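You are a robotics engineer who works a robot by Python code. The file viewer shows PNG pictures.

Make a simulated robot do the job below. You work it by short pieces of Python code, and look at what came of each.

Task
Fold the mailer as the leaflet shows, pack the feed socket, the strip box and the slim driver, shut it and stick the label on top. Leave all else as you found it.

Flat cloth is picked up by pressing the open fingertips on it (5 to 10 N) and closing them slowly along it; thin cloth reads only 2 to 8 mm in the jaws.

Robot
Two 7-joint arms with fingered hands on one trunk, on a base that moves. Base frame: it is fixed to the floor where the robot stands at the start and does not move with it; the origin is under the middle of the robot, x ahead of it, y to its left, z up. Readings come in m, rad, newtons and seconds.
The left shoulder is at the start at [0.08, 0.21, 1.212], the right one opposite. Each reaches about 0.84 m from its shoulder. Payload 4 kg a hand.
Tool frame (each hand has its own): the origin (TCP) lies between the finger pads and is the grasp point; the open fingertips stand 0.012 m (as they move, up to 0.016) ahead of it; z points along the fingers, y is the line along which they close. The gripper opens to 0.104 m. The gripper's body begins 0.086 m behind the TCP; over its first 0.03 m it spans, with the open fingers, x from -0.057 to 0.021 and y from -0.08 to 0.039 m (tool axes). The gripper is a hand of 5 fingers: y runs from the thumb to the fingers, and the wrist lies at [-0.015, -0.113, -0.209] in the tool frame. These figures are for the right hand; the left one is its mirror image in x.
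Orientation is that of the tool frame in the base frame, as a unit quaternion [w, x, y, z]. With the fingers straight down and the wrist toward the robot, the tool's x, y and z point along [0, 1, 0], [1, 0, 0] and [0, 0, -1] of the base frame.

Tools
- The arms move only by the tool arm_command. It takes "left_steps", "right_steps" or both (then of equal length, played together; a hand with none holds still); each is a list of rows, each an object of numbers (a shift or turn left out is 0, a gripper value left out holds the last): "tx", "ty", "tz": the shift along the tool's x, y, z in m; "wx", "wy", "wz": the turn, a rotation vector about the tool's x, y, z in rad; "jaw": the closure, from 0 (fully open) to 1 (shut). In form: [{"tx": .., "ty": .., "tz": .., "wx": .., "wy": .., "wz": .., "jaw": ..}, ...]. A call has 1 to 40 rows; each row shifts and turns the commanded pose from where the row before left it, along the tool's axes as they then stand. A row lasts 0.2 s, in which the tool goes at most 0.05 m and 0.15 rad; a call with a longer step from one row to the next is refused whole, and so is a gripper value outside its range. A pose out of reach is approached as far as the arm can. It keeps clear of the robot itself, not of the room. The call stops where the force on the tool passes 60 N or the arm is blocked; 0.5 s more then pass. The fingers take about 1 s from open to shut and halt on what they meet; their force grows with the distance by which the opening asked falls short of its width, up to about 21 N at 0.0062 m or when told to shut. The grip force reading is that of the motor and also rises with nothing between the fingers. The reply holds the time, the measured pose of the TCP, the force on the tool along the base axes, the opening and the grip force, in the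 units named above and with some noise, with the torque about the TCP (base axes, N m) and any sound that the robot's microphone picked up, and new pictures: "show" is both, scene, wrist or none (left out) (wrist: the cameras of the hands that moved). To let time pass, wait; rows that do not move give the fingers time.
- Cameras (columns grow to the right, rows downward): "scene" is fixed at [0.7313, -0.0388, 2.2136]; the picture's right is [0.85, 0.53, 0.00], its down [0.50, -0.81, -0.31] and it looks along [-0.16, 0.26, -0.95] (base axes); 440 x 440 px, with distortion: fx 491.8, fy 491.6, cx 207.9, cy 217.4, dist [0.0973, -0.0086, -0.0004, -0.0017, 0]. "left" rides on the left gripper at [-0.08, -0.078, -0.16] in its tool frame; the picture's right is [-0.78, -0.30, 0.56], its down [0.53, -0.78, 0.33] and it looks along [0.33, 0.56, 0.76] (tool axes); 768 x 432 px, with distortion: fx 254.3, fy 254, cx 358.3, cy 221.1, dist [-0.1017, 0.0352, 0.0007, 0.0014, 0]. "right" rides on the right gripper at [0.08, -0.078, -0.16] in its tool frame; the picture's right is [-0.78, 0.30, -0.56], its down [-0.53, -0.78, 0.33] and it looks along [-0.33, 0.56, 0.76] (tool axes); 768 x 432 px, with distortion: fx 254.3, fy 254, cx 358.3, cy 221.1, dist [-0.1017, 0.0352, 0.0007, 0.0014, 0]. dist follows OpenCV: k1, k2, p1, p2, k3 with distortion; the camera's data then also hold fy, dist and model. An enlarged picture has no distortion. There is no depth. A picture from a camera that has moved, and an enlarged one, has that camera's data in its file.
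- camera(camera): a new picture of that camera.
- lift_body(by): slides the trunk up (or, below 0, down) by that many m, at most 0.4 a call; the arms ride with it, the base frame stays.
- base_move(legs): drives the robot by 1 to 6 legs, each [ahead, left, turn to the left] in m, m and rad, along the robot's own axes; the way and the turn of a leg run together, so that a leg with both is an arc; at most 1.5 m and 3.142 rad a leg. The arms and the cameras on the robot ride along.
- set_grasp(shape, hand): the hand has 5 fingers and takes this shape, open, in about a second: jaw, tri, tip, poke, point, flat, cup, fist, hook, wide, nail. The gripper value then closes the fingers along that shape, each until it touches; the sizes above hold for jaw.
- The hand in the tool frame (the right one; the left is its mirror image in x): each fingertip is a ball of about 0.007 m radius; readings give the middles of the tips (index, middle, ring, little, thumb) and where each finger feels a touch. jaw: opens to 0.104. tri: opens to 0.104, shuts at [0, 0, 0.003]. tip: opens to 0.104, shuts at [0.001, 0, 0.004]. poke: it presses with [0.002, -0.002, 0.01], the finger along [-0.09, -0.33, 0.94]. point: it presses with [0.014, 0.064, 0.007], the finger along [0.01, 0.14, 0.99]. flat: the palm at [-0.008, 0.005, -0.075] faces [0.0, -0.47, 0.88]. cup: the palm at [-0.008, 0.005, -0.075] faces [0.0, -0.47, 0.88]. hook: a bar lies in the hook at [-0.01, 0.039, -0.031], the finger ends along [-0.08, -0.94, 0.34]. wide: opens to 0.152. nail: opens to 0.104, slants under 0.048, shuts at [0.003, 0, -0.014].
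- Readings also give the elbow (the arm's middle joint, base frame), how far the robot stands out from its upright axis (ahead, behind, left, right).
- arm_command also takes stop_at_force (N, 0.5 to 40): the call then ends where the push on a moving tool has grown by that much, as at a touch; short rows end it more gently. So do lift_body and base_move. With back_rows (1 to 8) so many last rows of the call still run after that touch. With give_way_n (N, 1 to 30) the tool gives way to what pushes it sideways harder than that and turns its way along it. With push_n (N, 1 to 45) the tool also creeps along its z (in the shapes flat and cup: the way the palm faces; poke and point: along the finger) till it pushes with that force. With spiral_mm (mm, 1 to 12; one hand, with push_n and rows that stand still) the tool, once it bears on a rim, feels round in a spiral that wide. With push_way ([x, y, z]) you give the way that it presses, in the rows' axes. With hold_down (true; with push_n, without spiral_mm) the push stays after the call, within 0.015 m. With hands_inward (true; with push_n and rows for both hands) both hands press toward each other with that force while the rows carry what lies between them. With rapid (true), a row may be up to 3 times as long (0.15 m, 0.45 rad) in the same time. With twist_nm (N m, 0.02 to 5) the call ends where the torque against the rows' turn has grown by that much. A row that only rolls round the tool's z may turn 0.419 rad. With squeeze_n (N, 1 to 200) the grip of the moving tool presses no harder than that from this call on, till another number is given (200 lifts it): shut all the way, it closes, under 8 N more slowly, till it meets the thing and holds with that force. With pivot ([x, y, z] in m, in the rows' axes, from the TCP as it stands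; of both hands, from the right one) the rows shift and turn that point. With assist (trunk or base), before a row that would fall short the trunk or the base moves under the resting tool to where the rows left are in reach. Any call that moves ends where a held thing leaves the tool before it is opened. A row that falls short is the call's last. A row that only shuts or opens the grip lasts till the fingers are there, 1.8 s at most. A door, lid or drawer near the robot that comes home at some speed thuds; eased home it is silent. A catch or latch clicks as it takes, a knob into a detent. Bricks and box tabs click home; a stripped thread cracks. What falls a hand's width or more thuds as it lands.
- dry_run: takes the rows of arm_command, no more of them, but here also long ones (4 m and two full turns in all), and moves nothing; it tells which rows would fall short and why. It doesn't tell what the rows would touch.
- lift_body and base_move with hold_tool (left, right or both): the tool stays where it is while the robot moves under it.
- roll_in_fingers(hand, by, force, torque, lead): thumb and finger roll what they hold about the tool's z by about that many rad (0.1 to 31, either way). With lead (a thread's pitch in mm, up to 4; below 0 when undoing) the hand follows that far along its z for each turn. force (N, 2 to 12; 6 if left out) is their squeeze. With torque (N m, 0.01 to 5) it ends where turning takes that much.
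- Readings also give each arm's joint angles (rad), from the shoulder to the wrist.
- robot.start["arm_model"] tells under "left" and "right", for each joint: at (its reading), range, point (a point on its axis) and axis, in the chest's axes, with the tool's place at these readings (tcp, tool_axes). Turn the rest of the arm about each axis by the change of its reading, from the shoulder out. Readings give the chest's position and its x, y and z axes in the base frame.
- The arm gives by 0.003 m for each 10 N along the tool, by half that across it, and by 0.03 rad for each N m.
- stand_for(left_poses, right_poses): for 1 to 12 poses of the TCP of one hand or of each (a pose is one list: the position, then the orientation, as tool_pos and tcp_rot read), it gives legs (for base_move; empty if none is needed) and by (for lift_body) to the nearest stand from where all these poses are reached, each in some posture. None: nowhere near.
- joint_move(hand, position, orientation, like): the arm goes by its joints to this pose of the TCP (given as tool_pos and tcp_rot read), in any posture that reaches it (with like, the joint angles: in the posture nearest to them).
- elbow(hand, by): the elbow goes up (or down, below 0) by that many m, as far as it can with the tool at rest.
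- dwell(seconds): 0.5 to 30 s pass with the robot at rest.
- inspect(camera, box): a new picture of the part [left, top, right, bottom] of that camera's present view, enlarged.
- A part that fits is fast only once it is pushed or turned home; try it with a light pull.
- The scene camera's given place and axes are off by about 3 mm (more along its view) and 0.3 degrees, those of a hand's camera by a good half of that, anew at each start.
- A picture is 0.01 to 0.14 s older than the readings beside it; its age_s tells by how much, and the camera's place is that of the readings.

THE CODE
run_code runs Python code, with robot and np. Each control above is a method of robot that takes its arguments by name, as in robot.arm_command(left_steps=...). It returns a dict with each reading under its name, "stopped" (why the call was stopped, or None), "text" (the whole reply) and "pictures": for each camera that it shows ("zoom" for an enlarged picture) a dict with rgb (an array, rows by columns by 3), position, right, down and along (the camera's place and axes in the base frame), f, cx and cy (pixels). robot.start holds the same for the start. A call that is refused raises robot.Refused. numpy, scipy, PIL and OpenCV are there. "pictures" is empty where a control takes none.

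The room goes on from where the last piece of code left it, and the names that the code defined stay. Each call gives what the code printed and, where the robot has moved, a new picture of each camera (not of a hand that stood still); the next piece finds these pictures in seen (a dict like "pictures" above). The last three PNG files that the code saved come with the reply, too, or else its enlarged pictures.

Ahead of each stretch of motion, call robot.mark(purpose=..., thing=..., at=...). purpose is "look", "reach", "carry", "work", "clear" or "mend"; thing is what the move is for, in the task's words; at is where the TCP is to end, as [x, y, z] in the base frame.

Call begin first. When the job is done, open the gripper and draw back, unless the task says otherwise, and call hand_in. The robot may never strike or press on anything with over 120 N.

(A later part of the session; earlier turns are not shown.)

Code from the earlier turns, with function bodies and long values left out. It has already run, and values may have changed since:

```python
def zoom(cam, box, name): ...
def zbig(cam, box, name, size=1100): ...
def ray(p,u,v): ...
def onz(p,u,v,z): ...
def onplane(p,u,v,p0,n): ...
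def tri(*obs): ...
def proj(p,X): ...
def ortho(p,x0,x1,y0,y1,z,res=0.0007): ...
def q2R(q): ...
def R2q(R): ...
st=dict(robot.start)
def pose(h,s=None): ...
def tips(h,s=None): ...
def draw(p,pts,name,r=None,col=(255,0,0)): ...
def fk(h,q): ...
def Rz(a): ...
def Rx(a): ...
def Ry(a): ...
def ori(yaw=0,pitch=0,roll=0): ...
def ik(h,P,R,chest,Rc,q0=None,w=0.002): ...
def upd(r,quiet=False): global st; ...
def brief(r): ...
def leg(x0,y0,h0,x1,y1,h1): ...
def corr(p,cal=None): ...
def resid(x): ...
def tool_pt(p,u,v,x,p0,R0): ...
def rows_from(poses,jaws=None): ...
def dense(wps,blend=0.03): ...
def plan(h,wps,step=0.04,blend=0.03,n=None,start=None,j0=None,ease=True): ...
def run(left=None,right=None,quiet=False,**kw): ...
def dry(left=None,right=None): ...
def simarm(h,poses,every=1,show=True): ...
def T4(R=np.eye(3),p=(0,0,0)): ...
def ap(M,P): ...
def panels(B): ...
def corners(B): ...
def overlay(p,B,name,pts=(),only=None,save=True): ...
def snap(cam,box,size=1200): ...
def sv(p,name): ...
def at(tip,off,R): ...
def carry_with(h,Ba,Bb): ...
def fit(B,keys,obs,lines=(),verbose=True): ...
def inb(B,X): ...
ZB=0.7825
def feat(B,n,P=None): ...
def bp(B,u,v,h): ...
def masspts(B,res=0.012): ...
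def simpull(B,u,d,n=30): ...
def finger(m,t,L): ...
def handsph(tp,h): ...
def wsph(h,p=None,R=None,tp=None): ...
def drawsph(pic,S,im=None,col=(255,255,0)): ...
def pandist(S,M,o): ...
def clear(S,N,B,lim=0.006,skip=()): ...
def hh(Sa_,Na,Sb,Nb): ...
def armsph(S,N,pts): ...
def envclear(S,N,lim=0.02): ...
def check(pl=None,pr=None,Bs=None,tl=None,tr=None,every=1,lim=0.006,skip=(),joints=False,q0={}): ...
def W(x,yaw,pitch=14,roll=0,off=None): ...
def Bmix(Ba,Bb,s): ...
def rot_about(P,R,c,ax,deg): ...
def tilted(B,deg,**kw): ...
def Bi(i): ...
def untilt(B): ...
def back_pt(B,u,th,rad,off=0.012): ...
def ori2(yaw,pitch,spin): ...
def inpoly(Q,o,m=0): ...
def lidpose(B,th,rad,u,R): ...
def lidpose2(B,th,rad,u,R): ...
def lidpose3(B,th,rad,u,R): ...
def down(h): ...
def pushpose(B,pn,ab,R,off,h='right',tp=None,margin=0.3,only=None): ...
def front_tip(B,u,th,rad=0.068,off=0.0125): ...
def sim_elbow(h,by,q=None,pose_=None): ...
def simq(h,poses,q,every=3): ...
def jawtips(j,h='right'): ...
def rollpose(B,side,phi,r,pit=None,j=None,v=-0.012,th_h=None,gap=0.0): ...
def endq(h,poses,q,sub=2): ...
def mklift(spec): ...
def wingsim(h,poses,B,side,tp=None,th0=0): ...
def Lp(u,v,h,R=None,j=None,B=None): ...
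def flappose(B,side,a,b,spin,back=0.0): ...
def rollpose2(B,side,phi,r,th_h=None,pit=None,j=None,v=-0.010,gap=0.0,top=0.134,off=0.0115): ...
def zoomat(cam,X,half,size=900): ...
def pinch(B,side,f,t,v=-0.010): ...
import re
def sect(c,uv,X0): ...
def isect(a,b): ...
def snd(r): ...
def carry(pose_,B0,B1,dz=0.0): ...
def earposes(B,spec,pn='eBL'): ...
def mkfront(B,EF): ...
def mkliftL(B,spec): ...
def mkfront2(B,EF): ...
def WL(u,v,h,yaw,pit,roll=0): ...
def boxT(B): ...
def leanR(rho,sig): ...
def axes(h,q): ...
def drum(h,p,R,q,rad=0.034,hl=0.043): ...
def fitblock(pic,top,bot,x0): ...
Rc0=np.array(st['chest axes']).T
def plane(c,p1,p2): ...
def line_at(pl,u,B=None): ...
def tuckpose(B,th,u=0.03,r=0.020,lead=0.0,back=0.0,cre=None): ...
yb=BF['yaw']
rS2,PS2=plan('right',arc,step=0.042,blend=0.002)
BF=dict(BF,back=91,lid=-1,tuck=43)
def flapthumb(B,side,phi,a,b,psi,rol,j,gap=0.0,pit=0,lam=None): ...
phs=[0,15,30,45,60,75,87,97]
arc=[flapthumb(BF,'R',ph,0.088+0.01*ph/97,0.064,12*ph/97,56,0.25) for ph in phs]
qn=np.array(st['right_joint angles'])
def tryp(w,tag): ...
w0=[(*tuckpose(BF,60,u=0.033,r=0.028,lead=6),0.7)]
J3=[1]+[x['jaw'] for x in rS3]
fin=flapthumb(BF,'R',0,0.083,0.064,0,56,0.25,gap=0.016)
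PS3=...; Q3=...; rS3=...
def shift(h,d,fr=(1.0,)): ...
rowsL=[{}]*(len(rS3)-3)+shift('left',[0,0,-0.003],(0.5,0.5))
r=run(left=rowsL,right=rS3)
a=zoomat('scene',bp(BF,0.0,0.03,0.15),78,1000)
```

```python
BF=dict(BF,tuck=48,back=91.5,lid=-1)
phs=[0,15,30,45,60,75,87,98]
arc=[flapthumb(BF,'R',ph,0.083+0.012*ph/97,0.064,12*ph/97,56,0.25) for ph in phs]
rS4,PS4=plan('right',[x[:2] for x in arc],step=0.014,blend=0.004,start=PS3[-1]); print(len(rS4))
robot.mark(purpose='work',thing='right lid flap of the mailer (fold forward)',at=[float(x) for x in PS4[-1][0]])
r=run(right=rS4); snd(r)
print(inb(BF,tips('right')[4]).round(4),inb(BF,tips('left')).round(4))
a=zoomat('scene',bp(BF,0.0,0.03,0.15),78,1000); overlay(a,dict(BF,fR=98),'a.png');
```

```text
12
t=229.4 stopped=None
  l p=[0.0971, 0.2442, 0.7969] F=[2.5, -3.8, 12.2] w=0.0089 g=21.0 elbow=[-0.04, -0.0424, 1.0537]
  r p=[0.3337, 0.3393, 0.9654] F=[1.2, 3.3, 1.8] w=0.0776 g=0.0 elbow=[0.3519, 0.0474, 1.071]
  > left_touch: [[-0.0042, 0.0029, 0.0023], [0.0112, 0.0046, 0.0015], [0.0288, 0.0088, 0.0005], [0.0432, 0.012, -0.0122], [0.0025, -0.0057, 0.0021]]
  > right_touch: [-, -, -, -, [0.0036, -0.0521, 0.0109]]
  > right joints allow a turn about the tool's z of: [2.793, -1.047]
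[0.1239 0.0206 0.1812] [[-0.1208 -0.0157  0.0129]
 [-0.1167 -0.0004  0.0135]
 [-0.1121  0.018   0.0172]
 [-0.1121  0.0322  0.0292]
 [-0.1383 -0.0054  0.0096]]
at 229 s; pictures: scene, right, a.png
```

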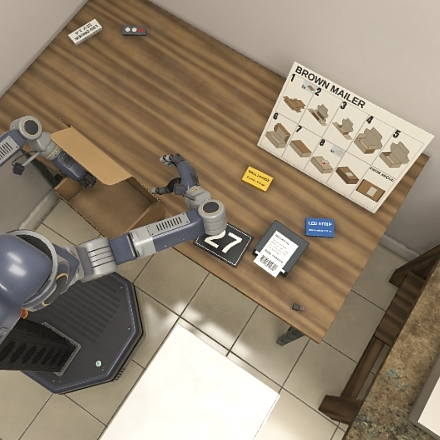

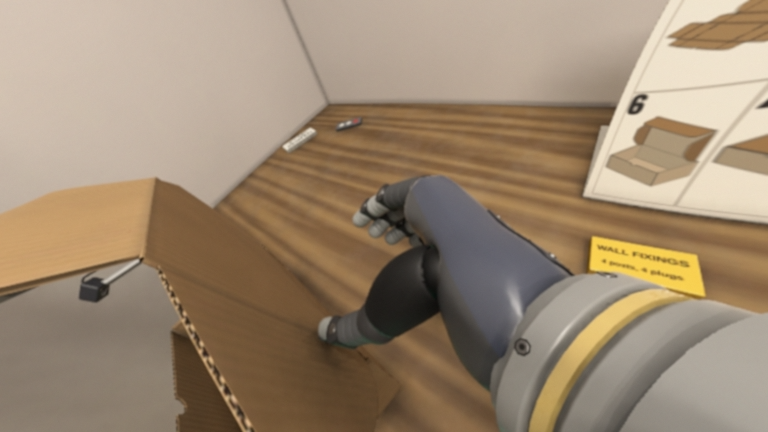

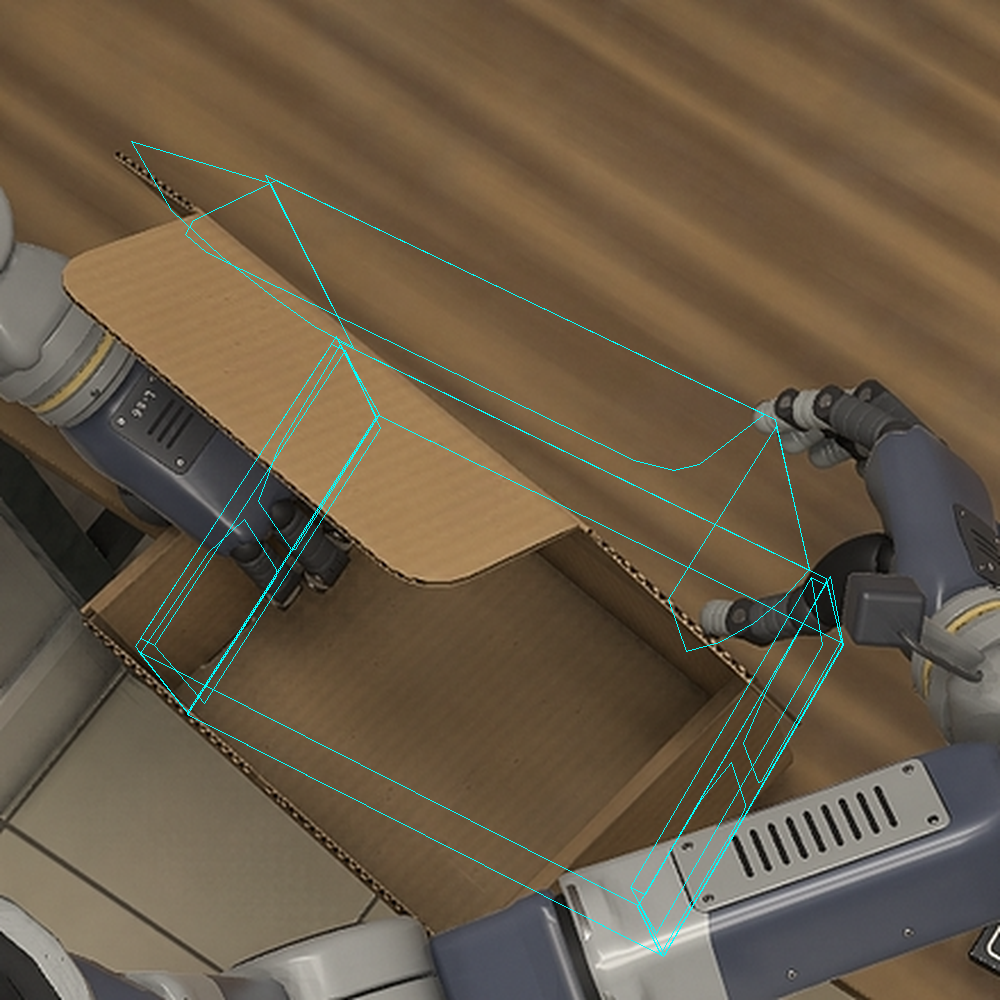

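```python
obs=[(a,'flapL.m',116,154),(a,'lidL.m',200,213),(a,'lidR.m',583,528),(a,'flapR.m',750,682),(a,'flapR2.m',797,722),(a,'frontL.m',88,619),(a,'baseBR.o',795,762)]
lines=[(a,'frontL.m','frontR.m',400,912)]
B1=fit(dict(BF,yaw=-10,y=0.23,lid=8),['x','y','yaw','back','lid','fR'],obs,lines); overlay(a,B1,'a.png')
print(inb(B1,tips('right')[4]).round(4),inb(B1,tips('left')).round(4))
```

```text
{'x': 0.1943, 'y': 0.2286, 'yaw': -7.1027, 'back': 97.5489, 'lid': -3.4978, 'fR': -4.6336} res mm [ -9.5  -3.1  -0.1   0.1  21.9  10.5  23.5   0.7  12.3   1.6 -20.   -0.6 -20.9 -12.8  -0.2]
[0.1418 0.0838 0.1812] [[-0.0905 -0.0014  0.0129]
 [-0.0896  0.0144  0.0135]
 [-0.0888  0.0333  0.0172]
 [-0.0917  0.0473  0.0292]
 [-0.1097  0.0051  0.0096]]
at 229 s; pictures: a.png
```

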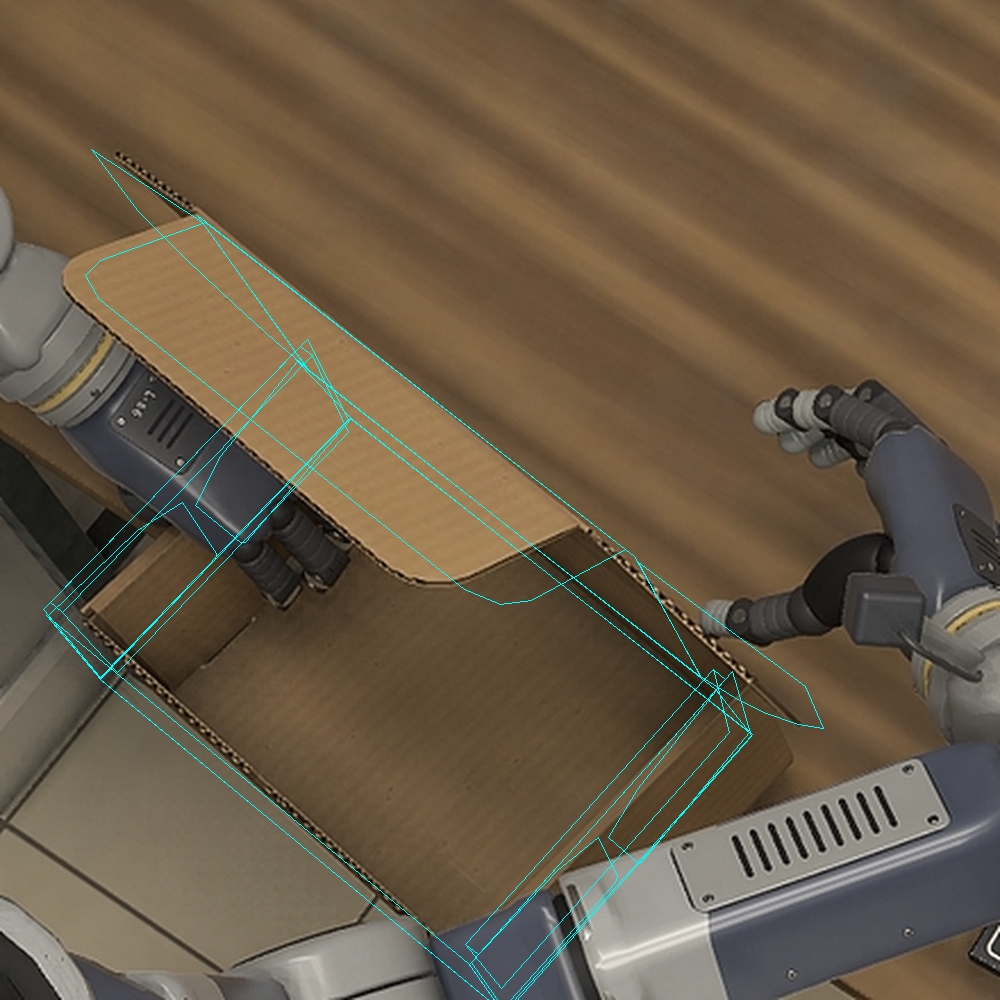

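```python
obs+= [(a,'slotLnear',229,641)]
cR=robot.camera(camera='right')['pictures']['right']; cR['cam']='right'
B1=fit(dict(BF,yaw=-10,y=0.23,lid=3,tip=-8,z=0.80),['x','y','z','yaw','tip','tilt','back','lid','fR'],obs,lines); overlay(a,B1,'a.png')
print(inb(B1,tips('right')[4]).round(4),inb(B1,tips('left')).round(4))
for n in['baseFL','baseBL','baseFR','baseBR']: print(n,feat(B1,n+'.o').round(3))
l=snap('left',[150,0,768,348],1300); overlay(l,B1,'b.png');
```

```text
{'x': 0.2272, 'y': 0.2268, 'z': 0.8058, 'yaw': -10.7407, 'tip': -9.7359, 'tilt': 0.1182, 'back': 95.3899, 'lid': 3.754, 'fR': 1.3304} res mm [ 3.   0.3 -2.3 -1.7  0.1  1.  -0.3 -0.8  0.8  3.2 -1.4 -0.1 -0.9 -0.9  0.8  1.3 -0.6]
[0.1287 0.0885 0.1379] [[-0.1228 -0.0116  0.0105]
 [-0.1228  0.0043  0.0111]
 [-0.1226  0.0232  0.0148]
 [-0.1243  0.037   0.0272]
 [-0.1427 -0.0062  0.0105]]
baseFL [0.085 0.164 0.781]
baseBL [0.118 0.338 0.781]
baseFR [0.338 0.116 0.825]
baseBR [0.371 0.289 0.825]
at 229 s; pictures: a.png, b.png
```

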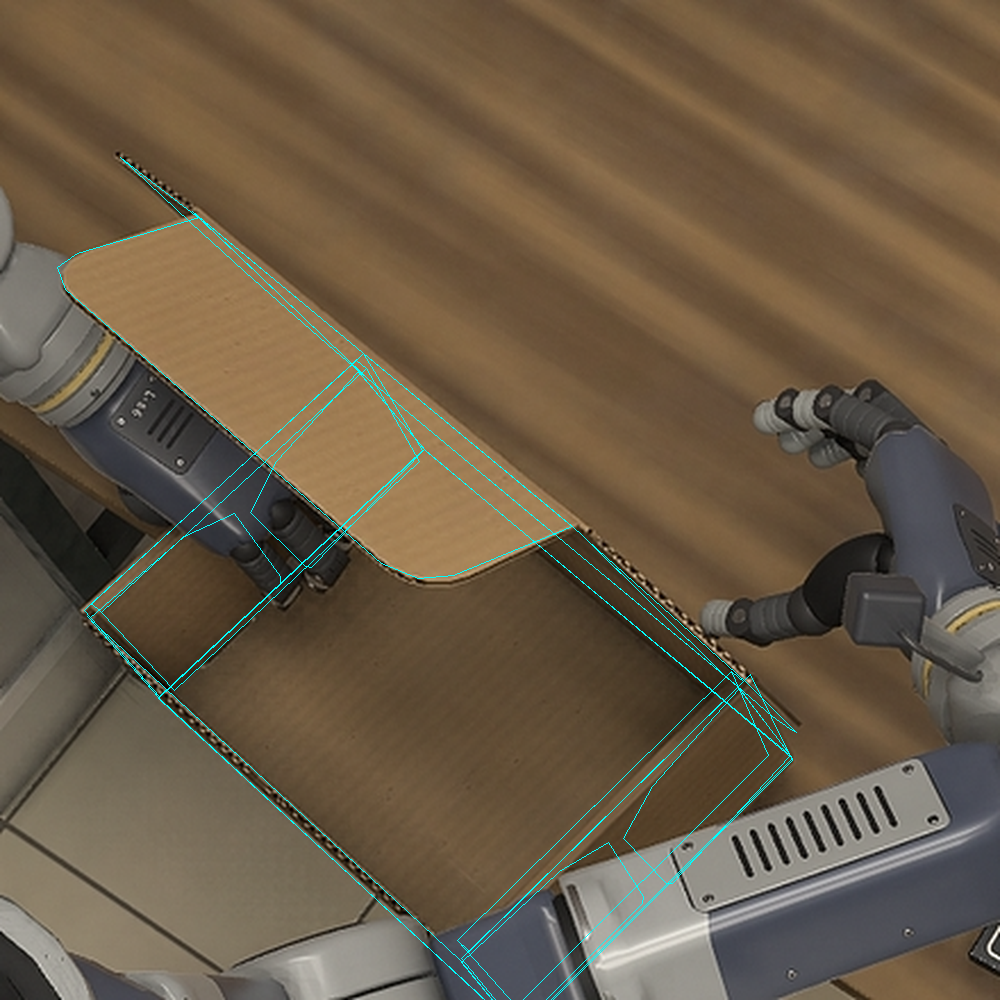

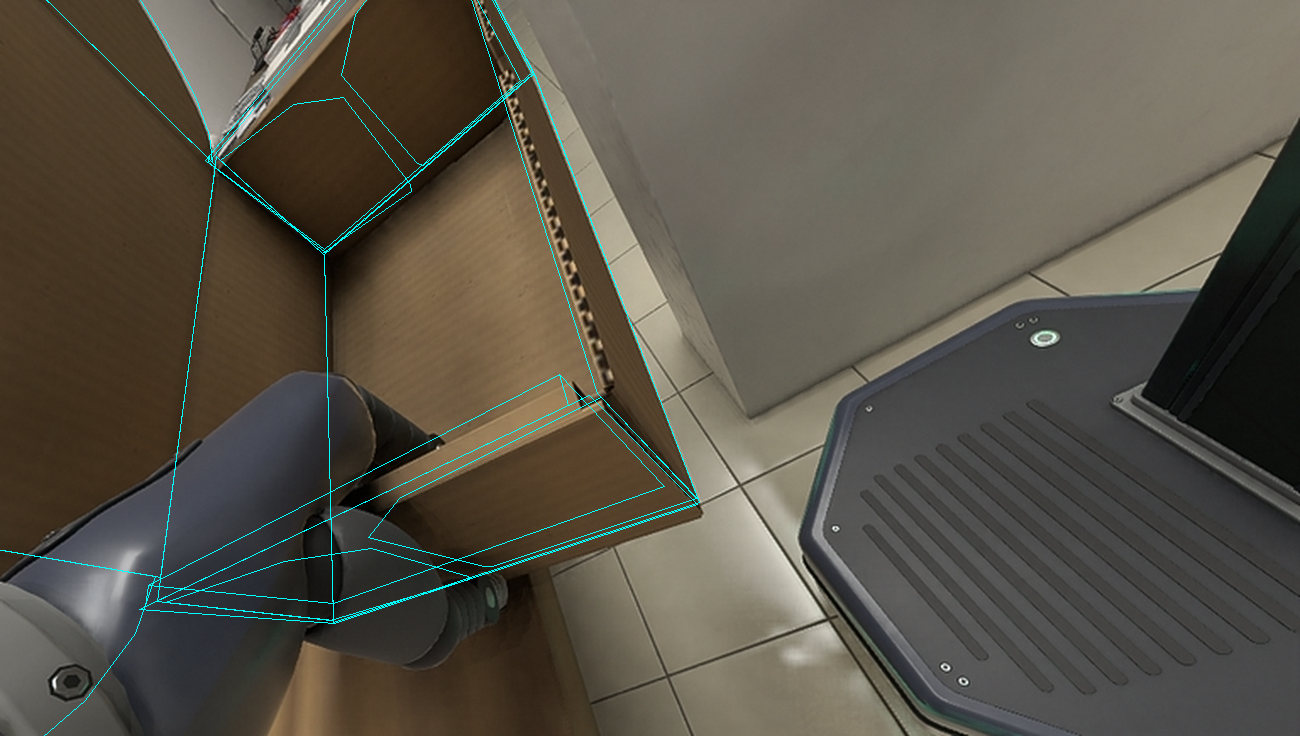

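```python
back=[x[:2] for x in arc[::-1][1:]]+[(fin[0]+boxT(BF)[:3,:3]@np.array([0.012,0.0,0]),fin[1])]
rS5,PS5=plan('right',back,step=0.017,blend=0.004,start=PS4[-1]); print(len(rS5))
rowsL=shift('left',[0,0,0.005],(0.3,0.4,0.3))
robot.mark(purpose='mend',thing='mailer (let it settle back)',at=[float(x) for x in PS5[-1][0]])
r=run(left=rowsL,right=rS5); snd(r)
print(inb(BF,tips('right')[4]).round(4),inb(BF,tips('left')).round(4))
a=zoomat('scene',bp(BF,0.0,0.03,0.15),78,1000); overlay(a,BF,'a.png');
```

```text
11
t=232.8 stopped=None
  l p=[0.0954, 0.2447, 0.7974] F=[-1.1, 0.8, 4.0] w=0.0062 g=21.1 elbow=[-0.0418, -0.0476, 1.0538]
  r p=[0.4099, 0.44, 0.9542] F=[-0.2, -0.1, -0.5] w=0.0783 g=0.0 elbow=[0.3965, 0.1207, 1.112]
  > left_touch: [[-0.0067, 0.0055, 0.003], [0.0089, 0.0054, 0.0018], [0.0265, 0.0031, -0.0022], [0.042, 0.0022, -0.0141], [-0.0006, -0.004, 0.0031]]
  > left joints allow a turn about the tool's z of: [1.92, -4.014]
  > right joints allow a turn about the tool's z of: [2.094, -0.524]
[0.198  0.1142 0.1702] [[-0.1182 -0.0161  0.0122]
 [-0.1193  0.0009  0.0137]
 [-0.1195  0.0188  0.0173]
 [-0.1218  0.0326  0.0284]
 [-0.1381 -0.0103  0.0102]]
at 233 s; pictures: scene, right, a.png
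```

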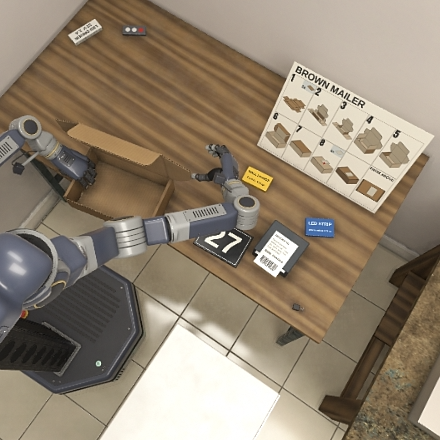

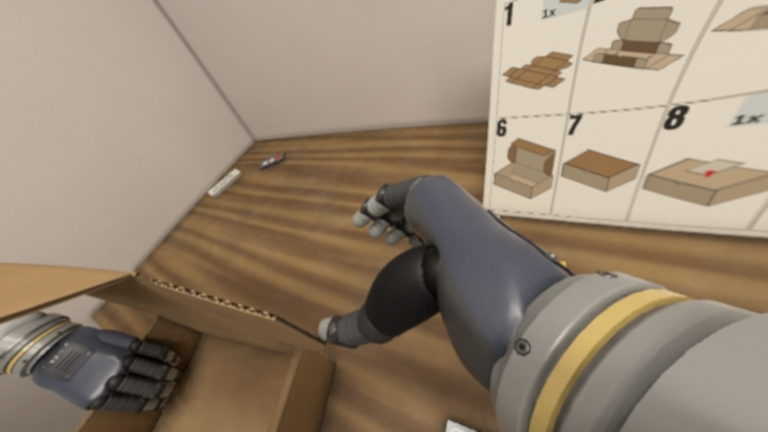

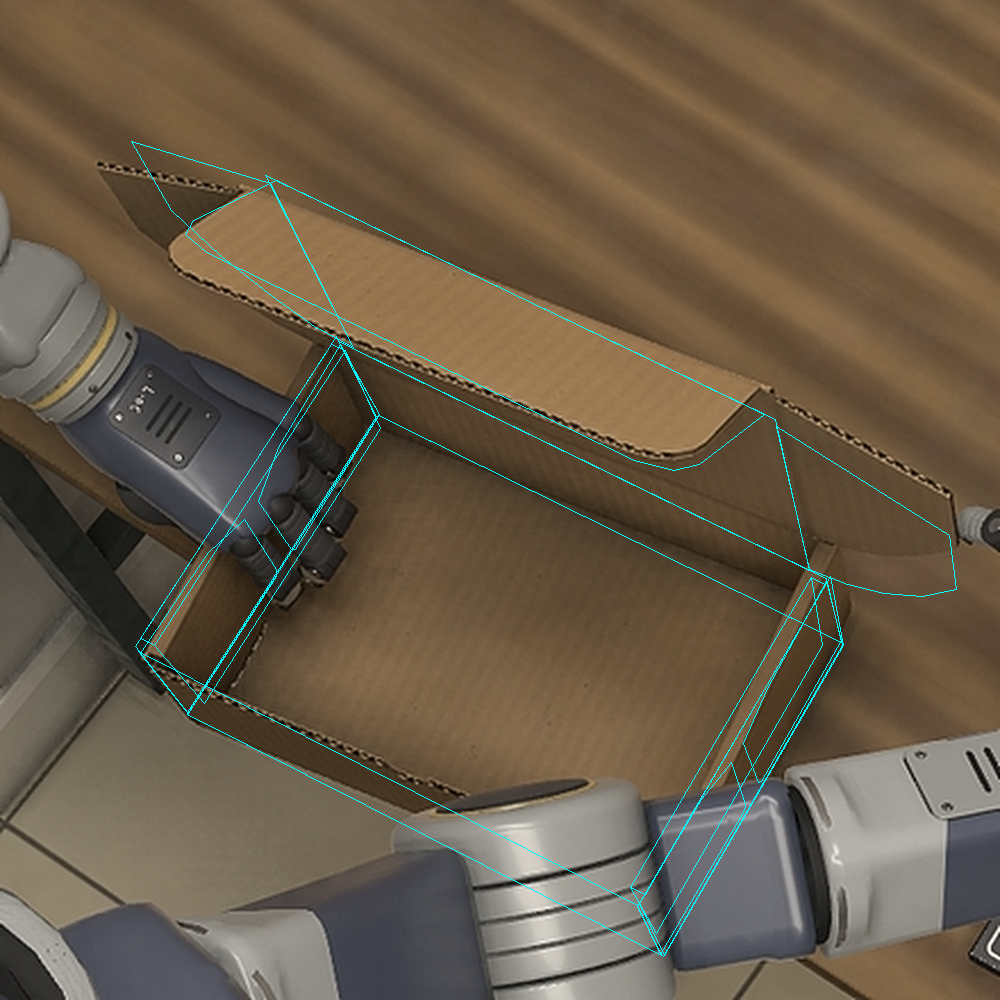

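```python
obs=[(a,'flapL.m',98,164),(a,'lidL.m',245,187),(a,'lidR.m',771,389),(a,'flapR.m',951,496),(a,'frontL.m',151,660),(a,'baseBR.o',853,606),(a,'hingeR.m',818,541),(a,'slotLnear',250,656)]
lines=[(a,'frontL.m','frontR.m',462,796)]
B1=fit(dict(BF,yaw=9,tip=0,z=ZB),['x','y','z','yaw','tip','back','lid','fR'],obs,lines); overlay(a,B1,'a.png')
print(inb(B1,tips('right')[4]).round(4),inb(B1,tips('left')).round(4))
for n in['baseFL','baseBL','baseFR','baseBR']: print(n,feat(B1,n+'.o').round(3))
l=snap('left',[100,0,718,348],1300); overlay(l,B1,'b.png'); c=snap('right',[0,180,448,432],1300); overlay(c,B1,'c.png');
```

```text
{'x': 0.2277, 'y': 0.2705, 'z': 0.7903, 'yaw': 9.1306, 'tip': -0.7684, 'back': 95.5404, 'lid': -3.9646, 'fR': 1.8329} res mm [ 0.8 -0.  -2.4 -0.3  0.2  0.1  0.7  0.3 -0.6  3.2 -0.   0.4 -1.9 -0.3  1.1 -0.7 -0.8]
[0.2034 0.0921 0.1596] [[-0.1243 -0.0128  0.006 ]
 [-0.1239  0.0043  0.0076]
 [-0.1227  0.0221  0.0112]
 [-0.1238  0.0361  0.0222]
 [-0.1437 -0.0055  0.0043]]
baseFL [0.113 0.162 0.786]
baseBL [0.085 0.337 0.786]
baseFR [0.371 0.204 0.789]
baseBR [0.343 0.379 0.789]
at 233 s; pictures: a.png, b.png, c.png
```

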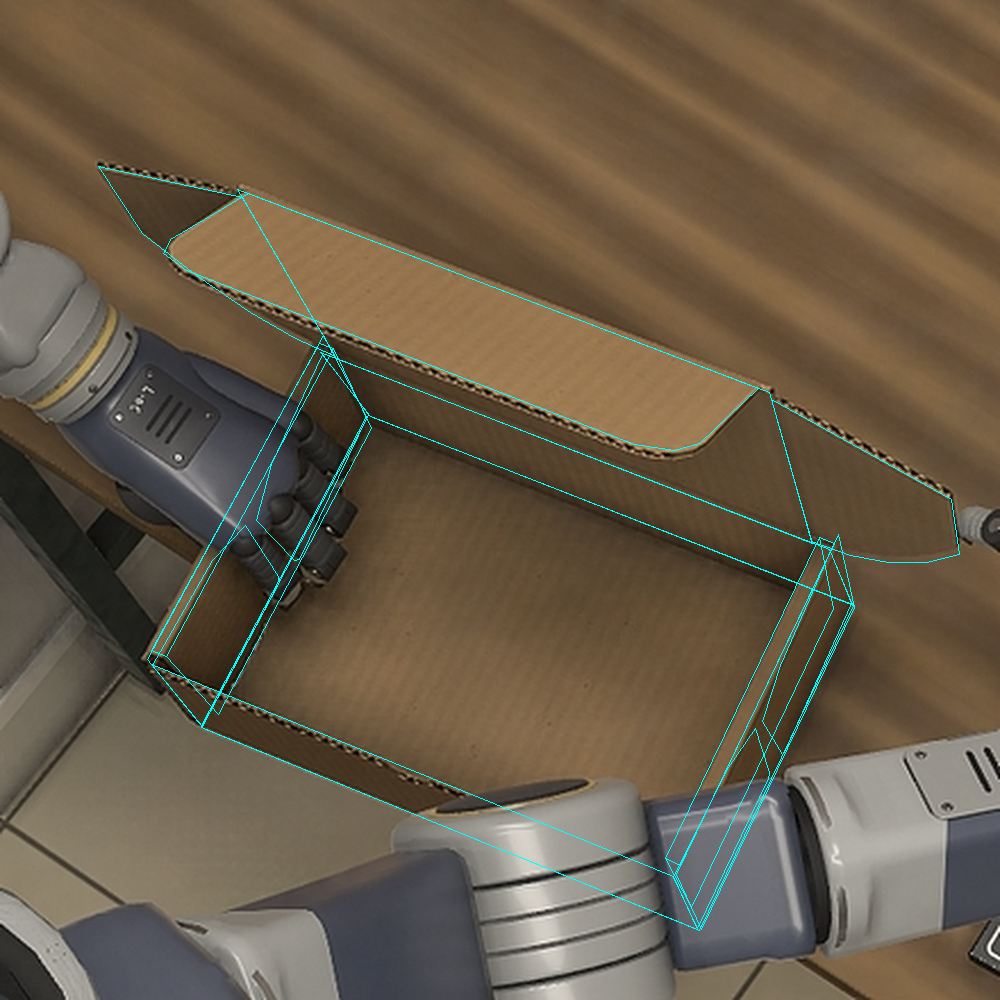

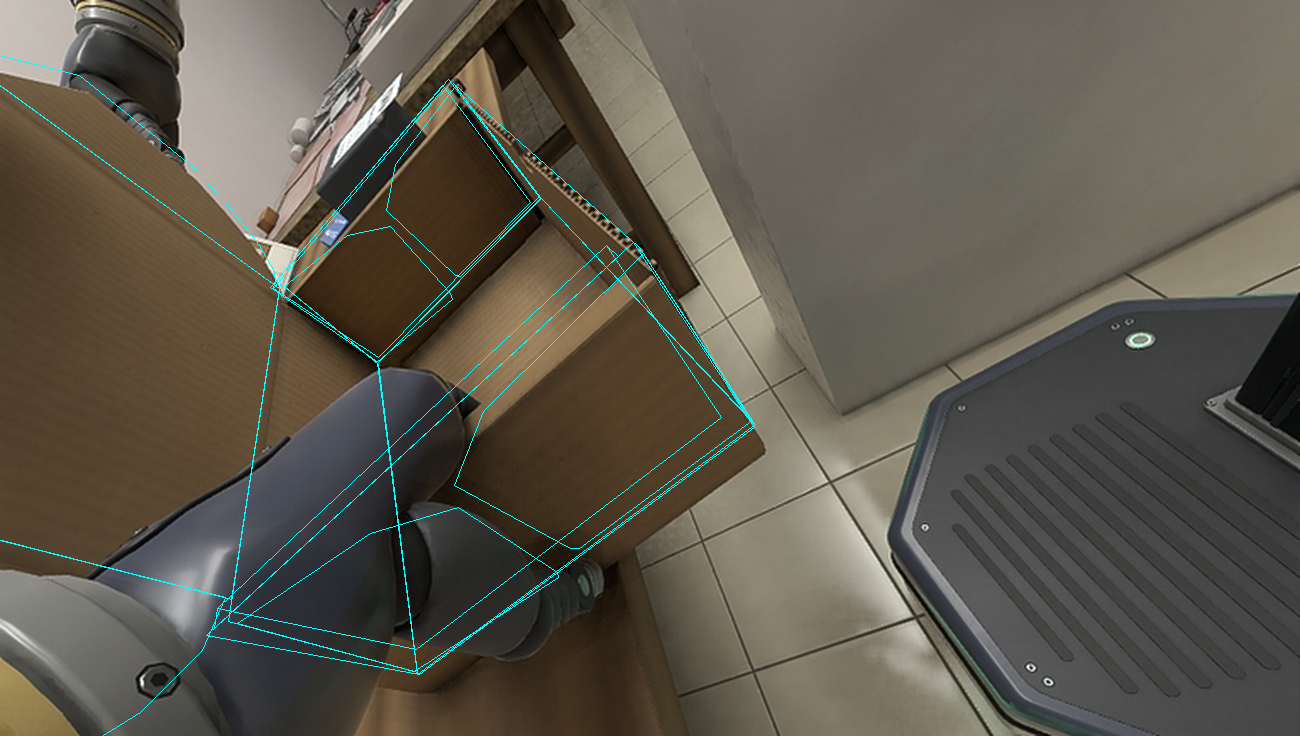

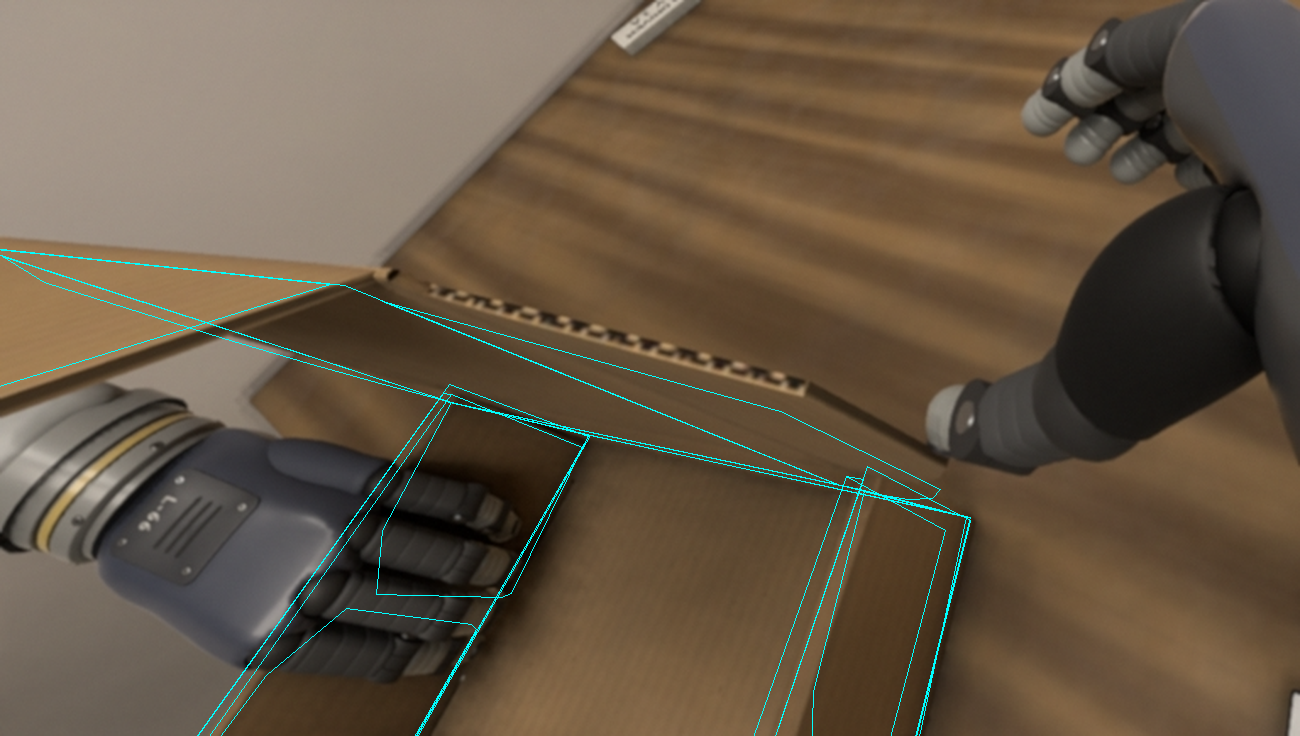

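```python
B1=fit(dict(BF,yaw=9,tip=0,z=ZB),['x','y','yaw','back','lid','fR'],obs,lines)
def flappinch(B,side,phi,lead=0,a=0.09,b=0.031,rol=58,back=0.0):
    "jaws astride the lid's side flap from its tip, hand tilted from above"
    sg=1 if side=='R' else -1
    M=panels(dict(B,**{'f'+side:phi}))['f'+side][0]; lam=B['back']-90+B['lid']
    R=Rz(B['yaw'])@Rx(lam)@ori(-sg*(phi+lead),0,sg*rol)
    return ap(M,[-sg*a,b,-0.0015])-back*R[:,2],R
def turned(B,c,d):
    q=Rz(d)[:2,:2]@(np.array([B['x'],B['y']])-c[:2])+c[:2]; return dict(B,x=q[0],y=q[1],yaw=B['yaw']+d)
pL,RL=pose('left'); B2=turned(B1,pL,-4.5); B2.update(back=93,lid=-1,fR=0)
rL,PL=plan('left',[(pL,Rz(-6)@RL)],n=5)
pR,RR=pose('right')
g=flappinch(B2,'R',0)
w=[(pR+boxT(B1)[:3,:3]@np.array([0.022,-0.012,0.004]),RR,0.2),(flappinch(B2,'R',0,back=0.078)[0],g[1],0.1),(g[0],g[1],0.35)]
rS6,PS6=plan('right',w,step=0.024,blend=0.015); print(len(rS6))
J6=[0.25]+[x['jaw'] for x in rS6]
q=check(None,PS6,lambda i:B1 if i<2 else B2,tr=lambda i:jawtips(J6[i]),lim=0.02,joints=True,skip=('base','oL','iL','bL','eFL','eBL'))
phs=np.linspace(0,104,9)
arc=[flappinch(B2,'R',max(p-8,0),lead=min(p,8)) for p in phs]
Q,e=endq('right',arc,q['right'],sub=4); print(Q.round(2),e)
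check(None,arc,lambda i:dict(B2,fR=max(phs[i]-8,0)),tr=jawtips(0.97),lim=0.015,skip=('base','oL','iL','bL','eFL','eBL','fR'),q0=q);
```

```text
{'x': 0.2235, 'y': 0.2718, 'yaw': 9.4436, 'back': 95.304, 'lid': -4.1095, 'fR': 1.9845} res mm [ 1.9  0.2 -0.5  0.1  1.8  0.3  1.4  0.4 -0.4  3.3 -2.4 -0.1 -2.9 -0.5 -0.2 -1.  -1.1]
10
0 ring-thumbtip 310  | L:  TABLE/thumbtip 6  | R: fR/thumb(out)14 fR/thumbtip(out)3  [ 0.25  0.7   0.72  0.74  0.65 -1.51 -0.63]
1 ring-thumbtip 316  | L:  TABLE/thumbtip 6  | R: fR/thumb(out)18 fR/thumbtip(out)5  [ 0.27  0.71  0.71  0.74  0.65 -1.53 -0.63]
2 ring-thumbtip 326  | L:  TABLE/thumbtip 6  | R: fR/thumbtip(out)15  [ 0.3   0.7   0.71  0.75  0.65 -1.57 -0.64]
3 ring-thumbtip 328  | L:  TABLE/thumbtip 6  | R: fR/thumbtip(in)11  [ 0.28  0.66  0.73  0.87  0.67 -1.64 -0.61]
4 palm-elbow 323  | L:  TABLE/thumbtip 6  | R:   [ 0.26  0.6   0.75  0.98  0.71 -1.71 -0.58]
5 palm-elbow 319  | L:  TABLE/thumbtip 6  | R:   [ 0.24  0.56  0.77  1.08  0.75 -1.77 -0.55]
6 palm-elbow 313  | L:  TABLE/thumbtip 6  | R:   [ 0.19  0.5   0.79  1.16  0.79 -1.77 -0.53]
7 ring-thumbtip 295  | L:  TABLE/thumbtip 6  | R:   [ 0.12  0.45  0.8   1.17  0.82 -1.71 -0.53]
8 ring-thumbtip 276  | L:  TABLE/thumbtip 6  | R: fR/palm(out)19 fR/idx(out)16 fR/thenar(in)18 fR/thumb(in)20  [ 0.07  0.41  0.8   1.19  0.85 -1.67 -0.53]
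9 ring-thumbtip 263  | L:  TABLE/thumbtip 6  | R: fR/palm(out)7 fR/idx(out)7 fR/mid(out)18 fR/thenar(in)12 fR/thumb(in)18  [ 0.03  0.38  0.8   1.19  0.87 -1.63 -0.53]
10 ring-thumbtip 257  | L:  TABLE/thumbtip 6  | R: fR/palm(out)3 fR/idx(out)6 fR/mid(out)15 fR/thenar(in)10 fR/thumb(in)18  [ 0.02  0.37  0.81  1.19  0.88 -1.62 -0.53]
[[-0.15  0.17  0.85  1.39  1.04 -1.36 -0.37]
 [-0.27 -0.08  0.75  1.55  1.18 -0.96 -0.18]
 [-0.27 -0.27  0.53  1.68  1.13 -0.55  0.08]
 [ 0.05 -0.35  0.12  1.76  0.64 -0.3   0.57]
 [ 0.76 -0.49 -0.48  1.79  0.14 -0.2   0.83]
 [ 1.23 -0.76 -0.73  1.75 -0.05 -0.03  0.76]
 [ 1.49 -1.01 -0.77  1.67 -0.12  0.22  0.64]
 [ 1.63 -1.13 -0.8   1.53  0.07  0.49  0.42]] 4.264980458435391e-05
0 ring-thumbtip 261  | L:  TABLE/thumbtip 6  | R:   
1 ring-thumbtip 259  | L:  TABLE/thumbtip 6  | R:   
2 ring-thumbtip 255  | L:  TABLE/thumbtip 6  | R:   
3 ring-thumbtip 251  | L:  TABLE/thumbtip 6  | R:   
4 ring-thumbtip 246  | L:  TABLE/thumbtip 6  | R:   
5 elbow-elbow 215  | L:  TABLE/thumbtip 6  | R:   
6 elbow-elbow 140  | L:  TABLE/thumbtip 6  | R:   
7 elbow-elbow 113  | L:  TABLE/thumbtip 6  | R:   
8 elbow-forearm 112  | L:  TABLE/thumbtip 6  | R:
at 233 s; pictures: none, as the robot has not moved
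```

```python
for dy in(0,0.10):
  for rol,aa,bb in[(58,.09,.031),(48,.092,.034),(40,.095,.038)]:
    B3=dict(B2,y=B2['y']+dy); g=flappinch(B3,'R',0,a=aa,b=bb,rol=rol)
    rr,PP=plan('right',[(flappinch(B3,'R',0,a=aa,b=bb,rol=rol,back=0.078)[0],g[1]),g],step=0.03); Q0,e0=endq('right',PP,np.array(st['right_joint angles']))
    arc=[flappinch(B3,'R',max(p-8,0),lead=min(p,8),a=aa,b=bb,rol=rol) for p in phs]
    Q,e=endq('right',arc,Q0[-1],sub=4); print('==',dy,rol,round(e0,3),round(e,3),Q0[-1].round(2),Q[4].round(2),Q[-1].round(2))
    m={}
    for i,(p,R) in enumerate(arc):
        S,N=wsph('right',p,R,jawtips(0.97))
        for tok in re.findall(r'(\w+/\w+)\(\w+\)(-?\d+)',clear(S,N,dict(B3,fR=max(phs[i]-8,0)),0.02,('base','fR'))): m[tok[0]]=min(m.get(tok[0],99),int(tok[1]))
    print(m)
```

```text
== 0 58 0.0 0.0 [ 0.02  0.37  0.81  1.19  0.88 -1.62 -0.53] [ 0.76 -0.49 -0.48  1.79  0.14 -0.2   0.83] [ 1.63 -1.13 -0.8   1.53  0.07  0.49  0.42]
{'lid/idxtip': 18, 'lid/thumbtip': 19}
== 0 48 0.0 0.0 [-0.03  0.33  0.75  1.34  0.81 -1.55 -0.5 ] [ 0.36 -0.38 -0.32  1.87 -0.51 -0.52  1.55] [ 0.62  0.01 -1.26  1.61 -1.02 -1.6   2.65]
{}
== 0 40 0.0 0.0 [-0.05  0.3   0.7   1.45  0.73 -1.51 -0.48] [-0.07 -0.29 -0.06  1.92 -0.54 -0.81  1.63] [-0.18  0.05 -0.43  1.65 -0.91 -1.69  2.49]
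{}
== 0.1 58 0.0 0.0 [ 0.15  0.69  0.74  0.74  0.71 -1.46 -0.62] [-0.6  -0.06  0.52  1.54 -0.66 -0.43  1.98] [-0.76  0.25  0.35  1.25 -1.25 -1.3   2.79]
{'lid/idxtip': 18, 'lid/thumbtip': 19}
== 0.1 48 0.0 0.0 [ 0.08  0.64  0.69  0.92  0.65 -1.42 -0.57] [-0.74  0.    0.67  1.61 -0.5  -0.65  1.68] [-0.89  0.32  0.57  1.3  -1.18 -1.33  2.52]
{}
== 0.1 40 0.0 0.0 [ 0.04  0.61  0.64  1.04  0.58 -1.39 -0.53] [-0.72  0.07  0.66  1.63 -0.48 -0.83  1.51] [-0.87  0.38  0.6   1.33 -1.11 -1.4   2.33]
{}
at 233 s; pictures: none, as the robot has not moved
```

```python
B3=dict(B2,y=B2['y']+0.06); FP=dict(a=0.093,b=0.035,rol=45)
pL,RL=pose('left'); rL,PL=plan('left',[(pL+[0,0.06,0.001],Rz(-6)@RL)],n=7)
g=flappinch(B3,'R',0,**FP)
w=[(pR+boxT(B1)[:3,:3]@np.array([0.028,-0.004,0.010]),RR,0.2),(flappinch(B3,'R',0,back=0.098,**FP)[0]+[0,-0.012,0],g[1],0.05),(flappinch(B3,'R',0,back=0.035,**FP)[0],g[1],0.1)]
rS6,PS6=plan('right',w,n=12,blend=0.015); J6=[0.25]+[x['jaw'] for x in rS6]
PLf=[PL[0]]*2+PL
def Bi(i):
    p,R=PLf[min(i,len(PLf)-1)]; f=(p[1]-pL[1])/0.06; B=turned(B1,pL,-4.5*f); B['y']+=0.06*f; return B
q=check(PLf,PS6,Bi,tr=lambda i:jawtips(J6[i]),lim=0.03,skip=('base','oL','iL','bL','eFL','eBL'))
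print(q); dry(left=[{}]*2+rL,right=rS6);
```

```text
0 ring-thumbtip 310  | L: back/palm(in)29 back/lit(in)27 lid/palm(in)29 lid/lit(in)27 fL/wrist(in)27 fL/link(in)23 fL/flange(in)25 fL/palm(in)22 fL/lit(in)28 TABLE/thumbtip 6  | R: fR/thumb(out)14 fR/thumbtip(out)3  
1 ring-thumbtip 315  | L: back/palm(in)29 back/lit(in)27 lid/palm(in)29 lid/lit(in)27 fL/wrist(in)27 fL/link(in)23 fL/flange(in)25 fL/palm(in)22 fL/lit(in)28 TABLE/thumbtip 6  | R: fR/thumb(out)18 fR/thumbtip(out)6  
2 ring-thumbtip 326  | L: back/palm(in)29 back/lit(in)27 lid/palm(in)29 lid/lit(in)27 fL/wrist(in)27 fL/link(in)23 fL/flange(in)25 fL/palm(in)22 fL/lit(in)28 TABLE/thumbtip 6  | R: fR/thumb(out)27 fR/thumbtip(out)14  
3 ring-thumbtip 337  | L: back/palm(in)29 back/lit(in)27 lid/palm(in)29 lid/lit(in)27 fL/wrist(in)27 fL/link(in)22 fL/flange(in)25 fL/palm(in)22 fL/lit(in)28 TABLE/thumbtip 6  | R: fR/thumbtip(out)23  
4 palm-elbow 338  | L: back/palm(in)29 back/lit(in)27 lid/palm(in)29 lid/lit(in)27 fL/wrist(in)26 fL/link(in)22 fL/flange(in)24 fL/palm(in)22 fL/lit(in)28 TABLE/thumbtip 6  | R: fR/thumbtip(in)24  
5 palm-elbow 336  | L: back/palm(in)30 back/lit(in)28 lid/palm(in)29 lid/lit(in)28 fL/wrist(in)26 fL/link(in)22 fL/flange(in)24 fL/palm(in)22 fL/lit(in)28 TABLE/thumbtip 6  | R:   
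6 elbow-elbow 335  | L: back/palm(in)30 back/lit(in)28 lid/palm(in)29 lid/lit(in)28 fL/wrist(in)25 fL/link(in)21 fL/flange(in)24 fL/palm(in)22 fL/lit(in)28 TABLE/thumbtip 6  | R:   
7 elbow-elbow 323  | L: back/palm(in)30 back/lit(in)28 lid/palm(in)29 lid/lit(in)28 fL/wrist(in)25 fL/link(in)21 fL/flange(in)23 fL/palm(in)22 fL/lit(in)28 TABLE/thumbtip 6  | R:   
8 elbow-elbow 311  | L: back/palm(in)30 back/lit(in)28 lid/palm(in)29 lid/lit(in)28 fL/wrist(in)24 fL/link(in)20 fL/flange(in)23 fL/palm(in)21 fL/lit(in)28 TABLE/thumbtip 7  | R:   
9 elbow-elbow 303  | L: back/palm(in)30 back/lit(in)28 lid/palm(in)29 lid/lit(in)28 fL/wrist(in)24 fL/link(in)20 fL/flange(in)23 fL/palm(in)21 fL/lit(in)28 TABLE/thumbtip 7  | R:   
10 elbow-elbow 298  | L: back/palm(in)30 back/lit(in)28 lid/palm(in)29 lid/lit(in)28 fL/wrist(in)24 fL/link(in)20 fL/flange(in)23 fL/palm(in)21 fL/lit(in)28 TABLE/thumbtip 7  | R:   
11 elbow-elbow 295  | L: back/palm(in)30 back/lit(in)28 lid/palm(in)29 lid/lit(in)28 fL/wrist(in)24 fL/link(in)20 fL/flange(in)23 fL/palm(in)21 fL/lit(in)28 TABLE/thumbtip 7  | R: fR/thenar(in)29 fR/thumb(in)29  
12 ring-thumbtip 293  | L: back/palm(in)30 back/lit(in)28 lid/palm(in)29 lid/lit(in)28 fL/wrist(in)24 fL/link(in)20 fL/flange(in)23 fL/palm(in)21 fL/lit(in)28 TABLE/thumbtip 7  | R: fR/thenar(in)26 fR/thumb(in)27  
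{'left': array([-0.1602,  0.3983,  0.2424,  0.8543,  0.6916, -1.406 , -1.8724]), 'right': array([ 0.088 ,  0.5583,  0.6866,  1.1656,  0.6517, -1.5564, -0.5116])}
every row is in reach
at 233 s; pictures: scene
```

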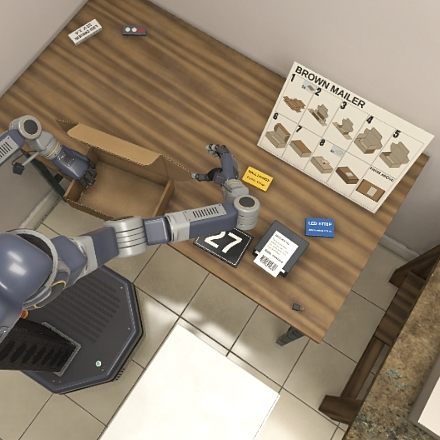

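```python
robot.mark(purpose='reach',thing='right lid flap of the mailer',at=[float(x) for x in PS6[-1][0]])
r=run(left=[{}]*2+rL,right=rS6); snd(r)
print(inb(B3,tips('left')).round(4))
a=zoomat('scene',bp(B3,0.0,0.03,0.15),78,1000); overlay(a,B3,'a.png')
c=snap('right',[0,100,560,415],1300); overlay(c,B3,'c.png');
```

```text
t=235.6 stopped=None
  l p=[0.0934, 0.3041, 0.7973] F=[0.6, -1.6, 3.8] w=0.0058 g=21.5 elbow=[-0.0343, 0.0365, 1.0661]
  r p=[0.398, 0.4159, 0.9876] F=[0.1, -0.2, -0.2] w=0.0965 g=0.0 elbow=[0.3662, 0.0871, 1.0896]
  > left_touch: [[-0.0066, 0.0069, 0.0024], [0.0095, 0.0045, 0.0016], [0.0262, 0.0033, -0.0017], [0.0409, 0.0025, -0.014], [0.0007, -0.0041, 0.0029]]
  > left joints allow a turn about the tool's z of: [1.222, -4.189]
  > right joints allow a turn about the tool's z of: [2.618, -1.047]
[[-0.1227 -0.0148  0.0121]
 [-0.1218  0.0022  0.0136]
 [-0.1201  0.02    0.0171]
 [-0.1212  0.0333  0.0293]
 [-0.1401 -0.0062  0.0105]]
at 236 s; pictures: scene, right, left, a.png, c.png
```

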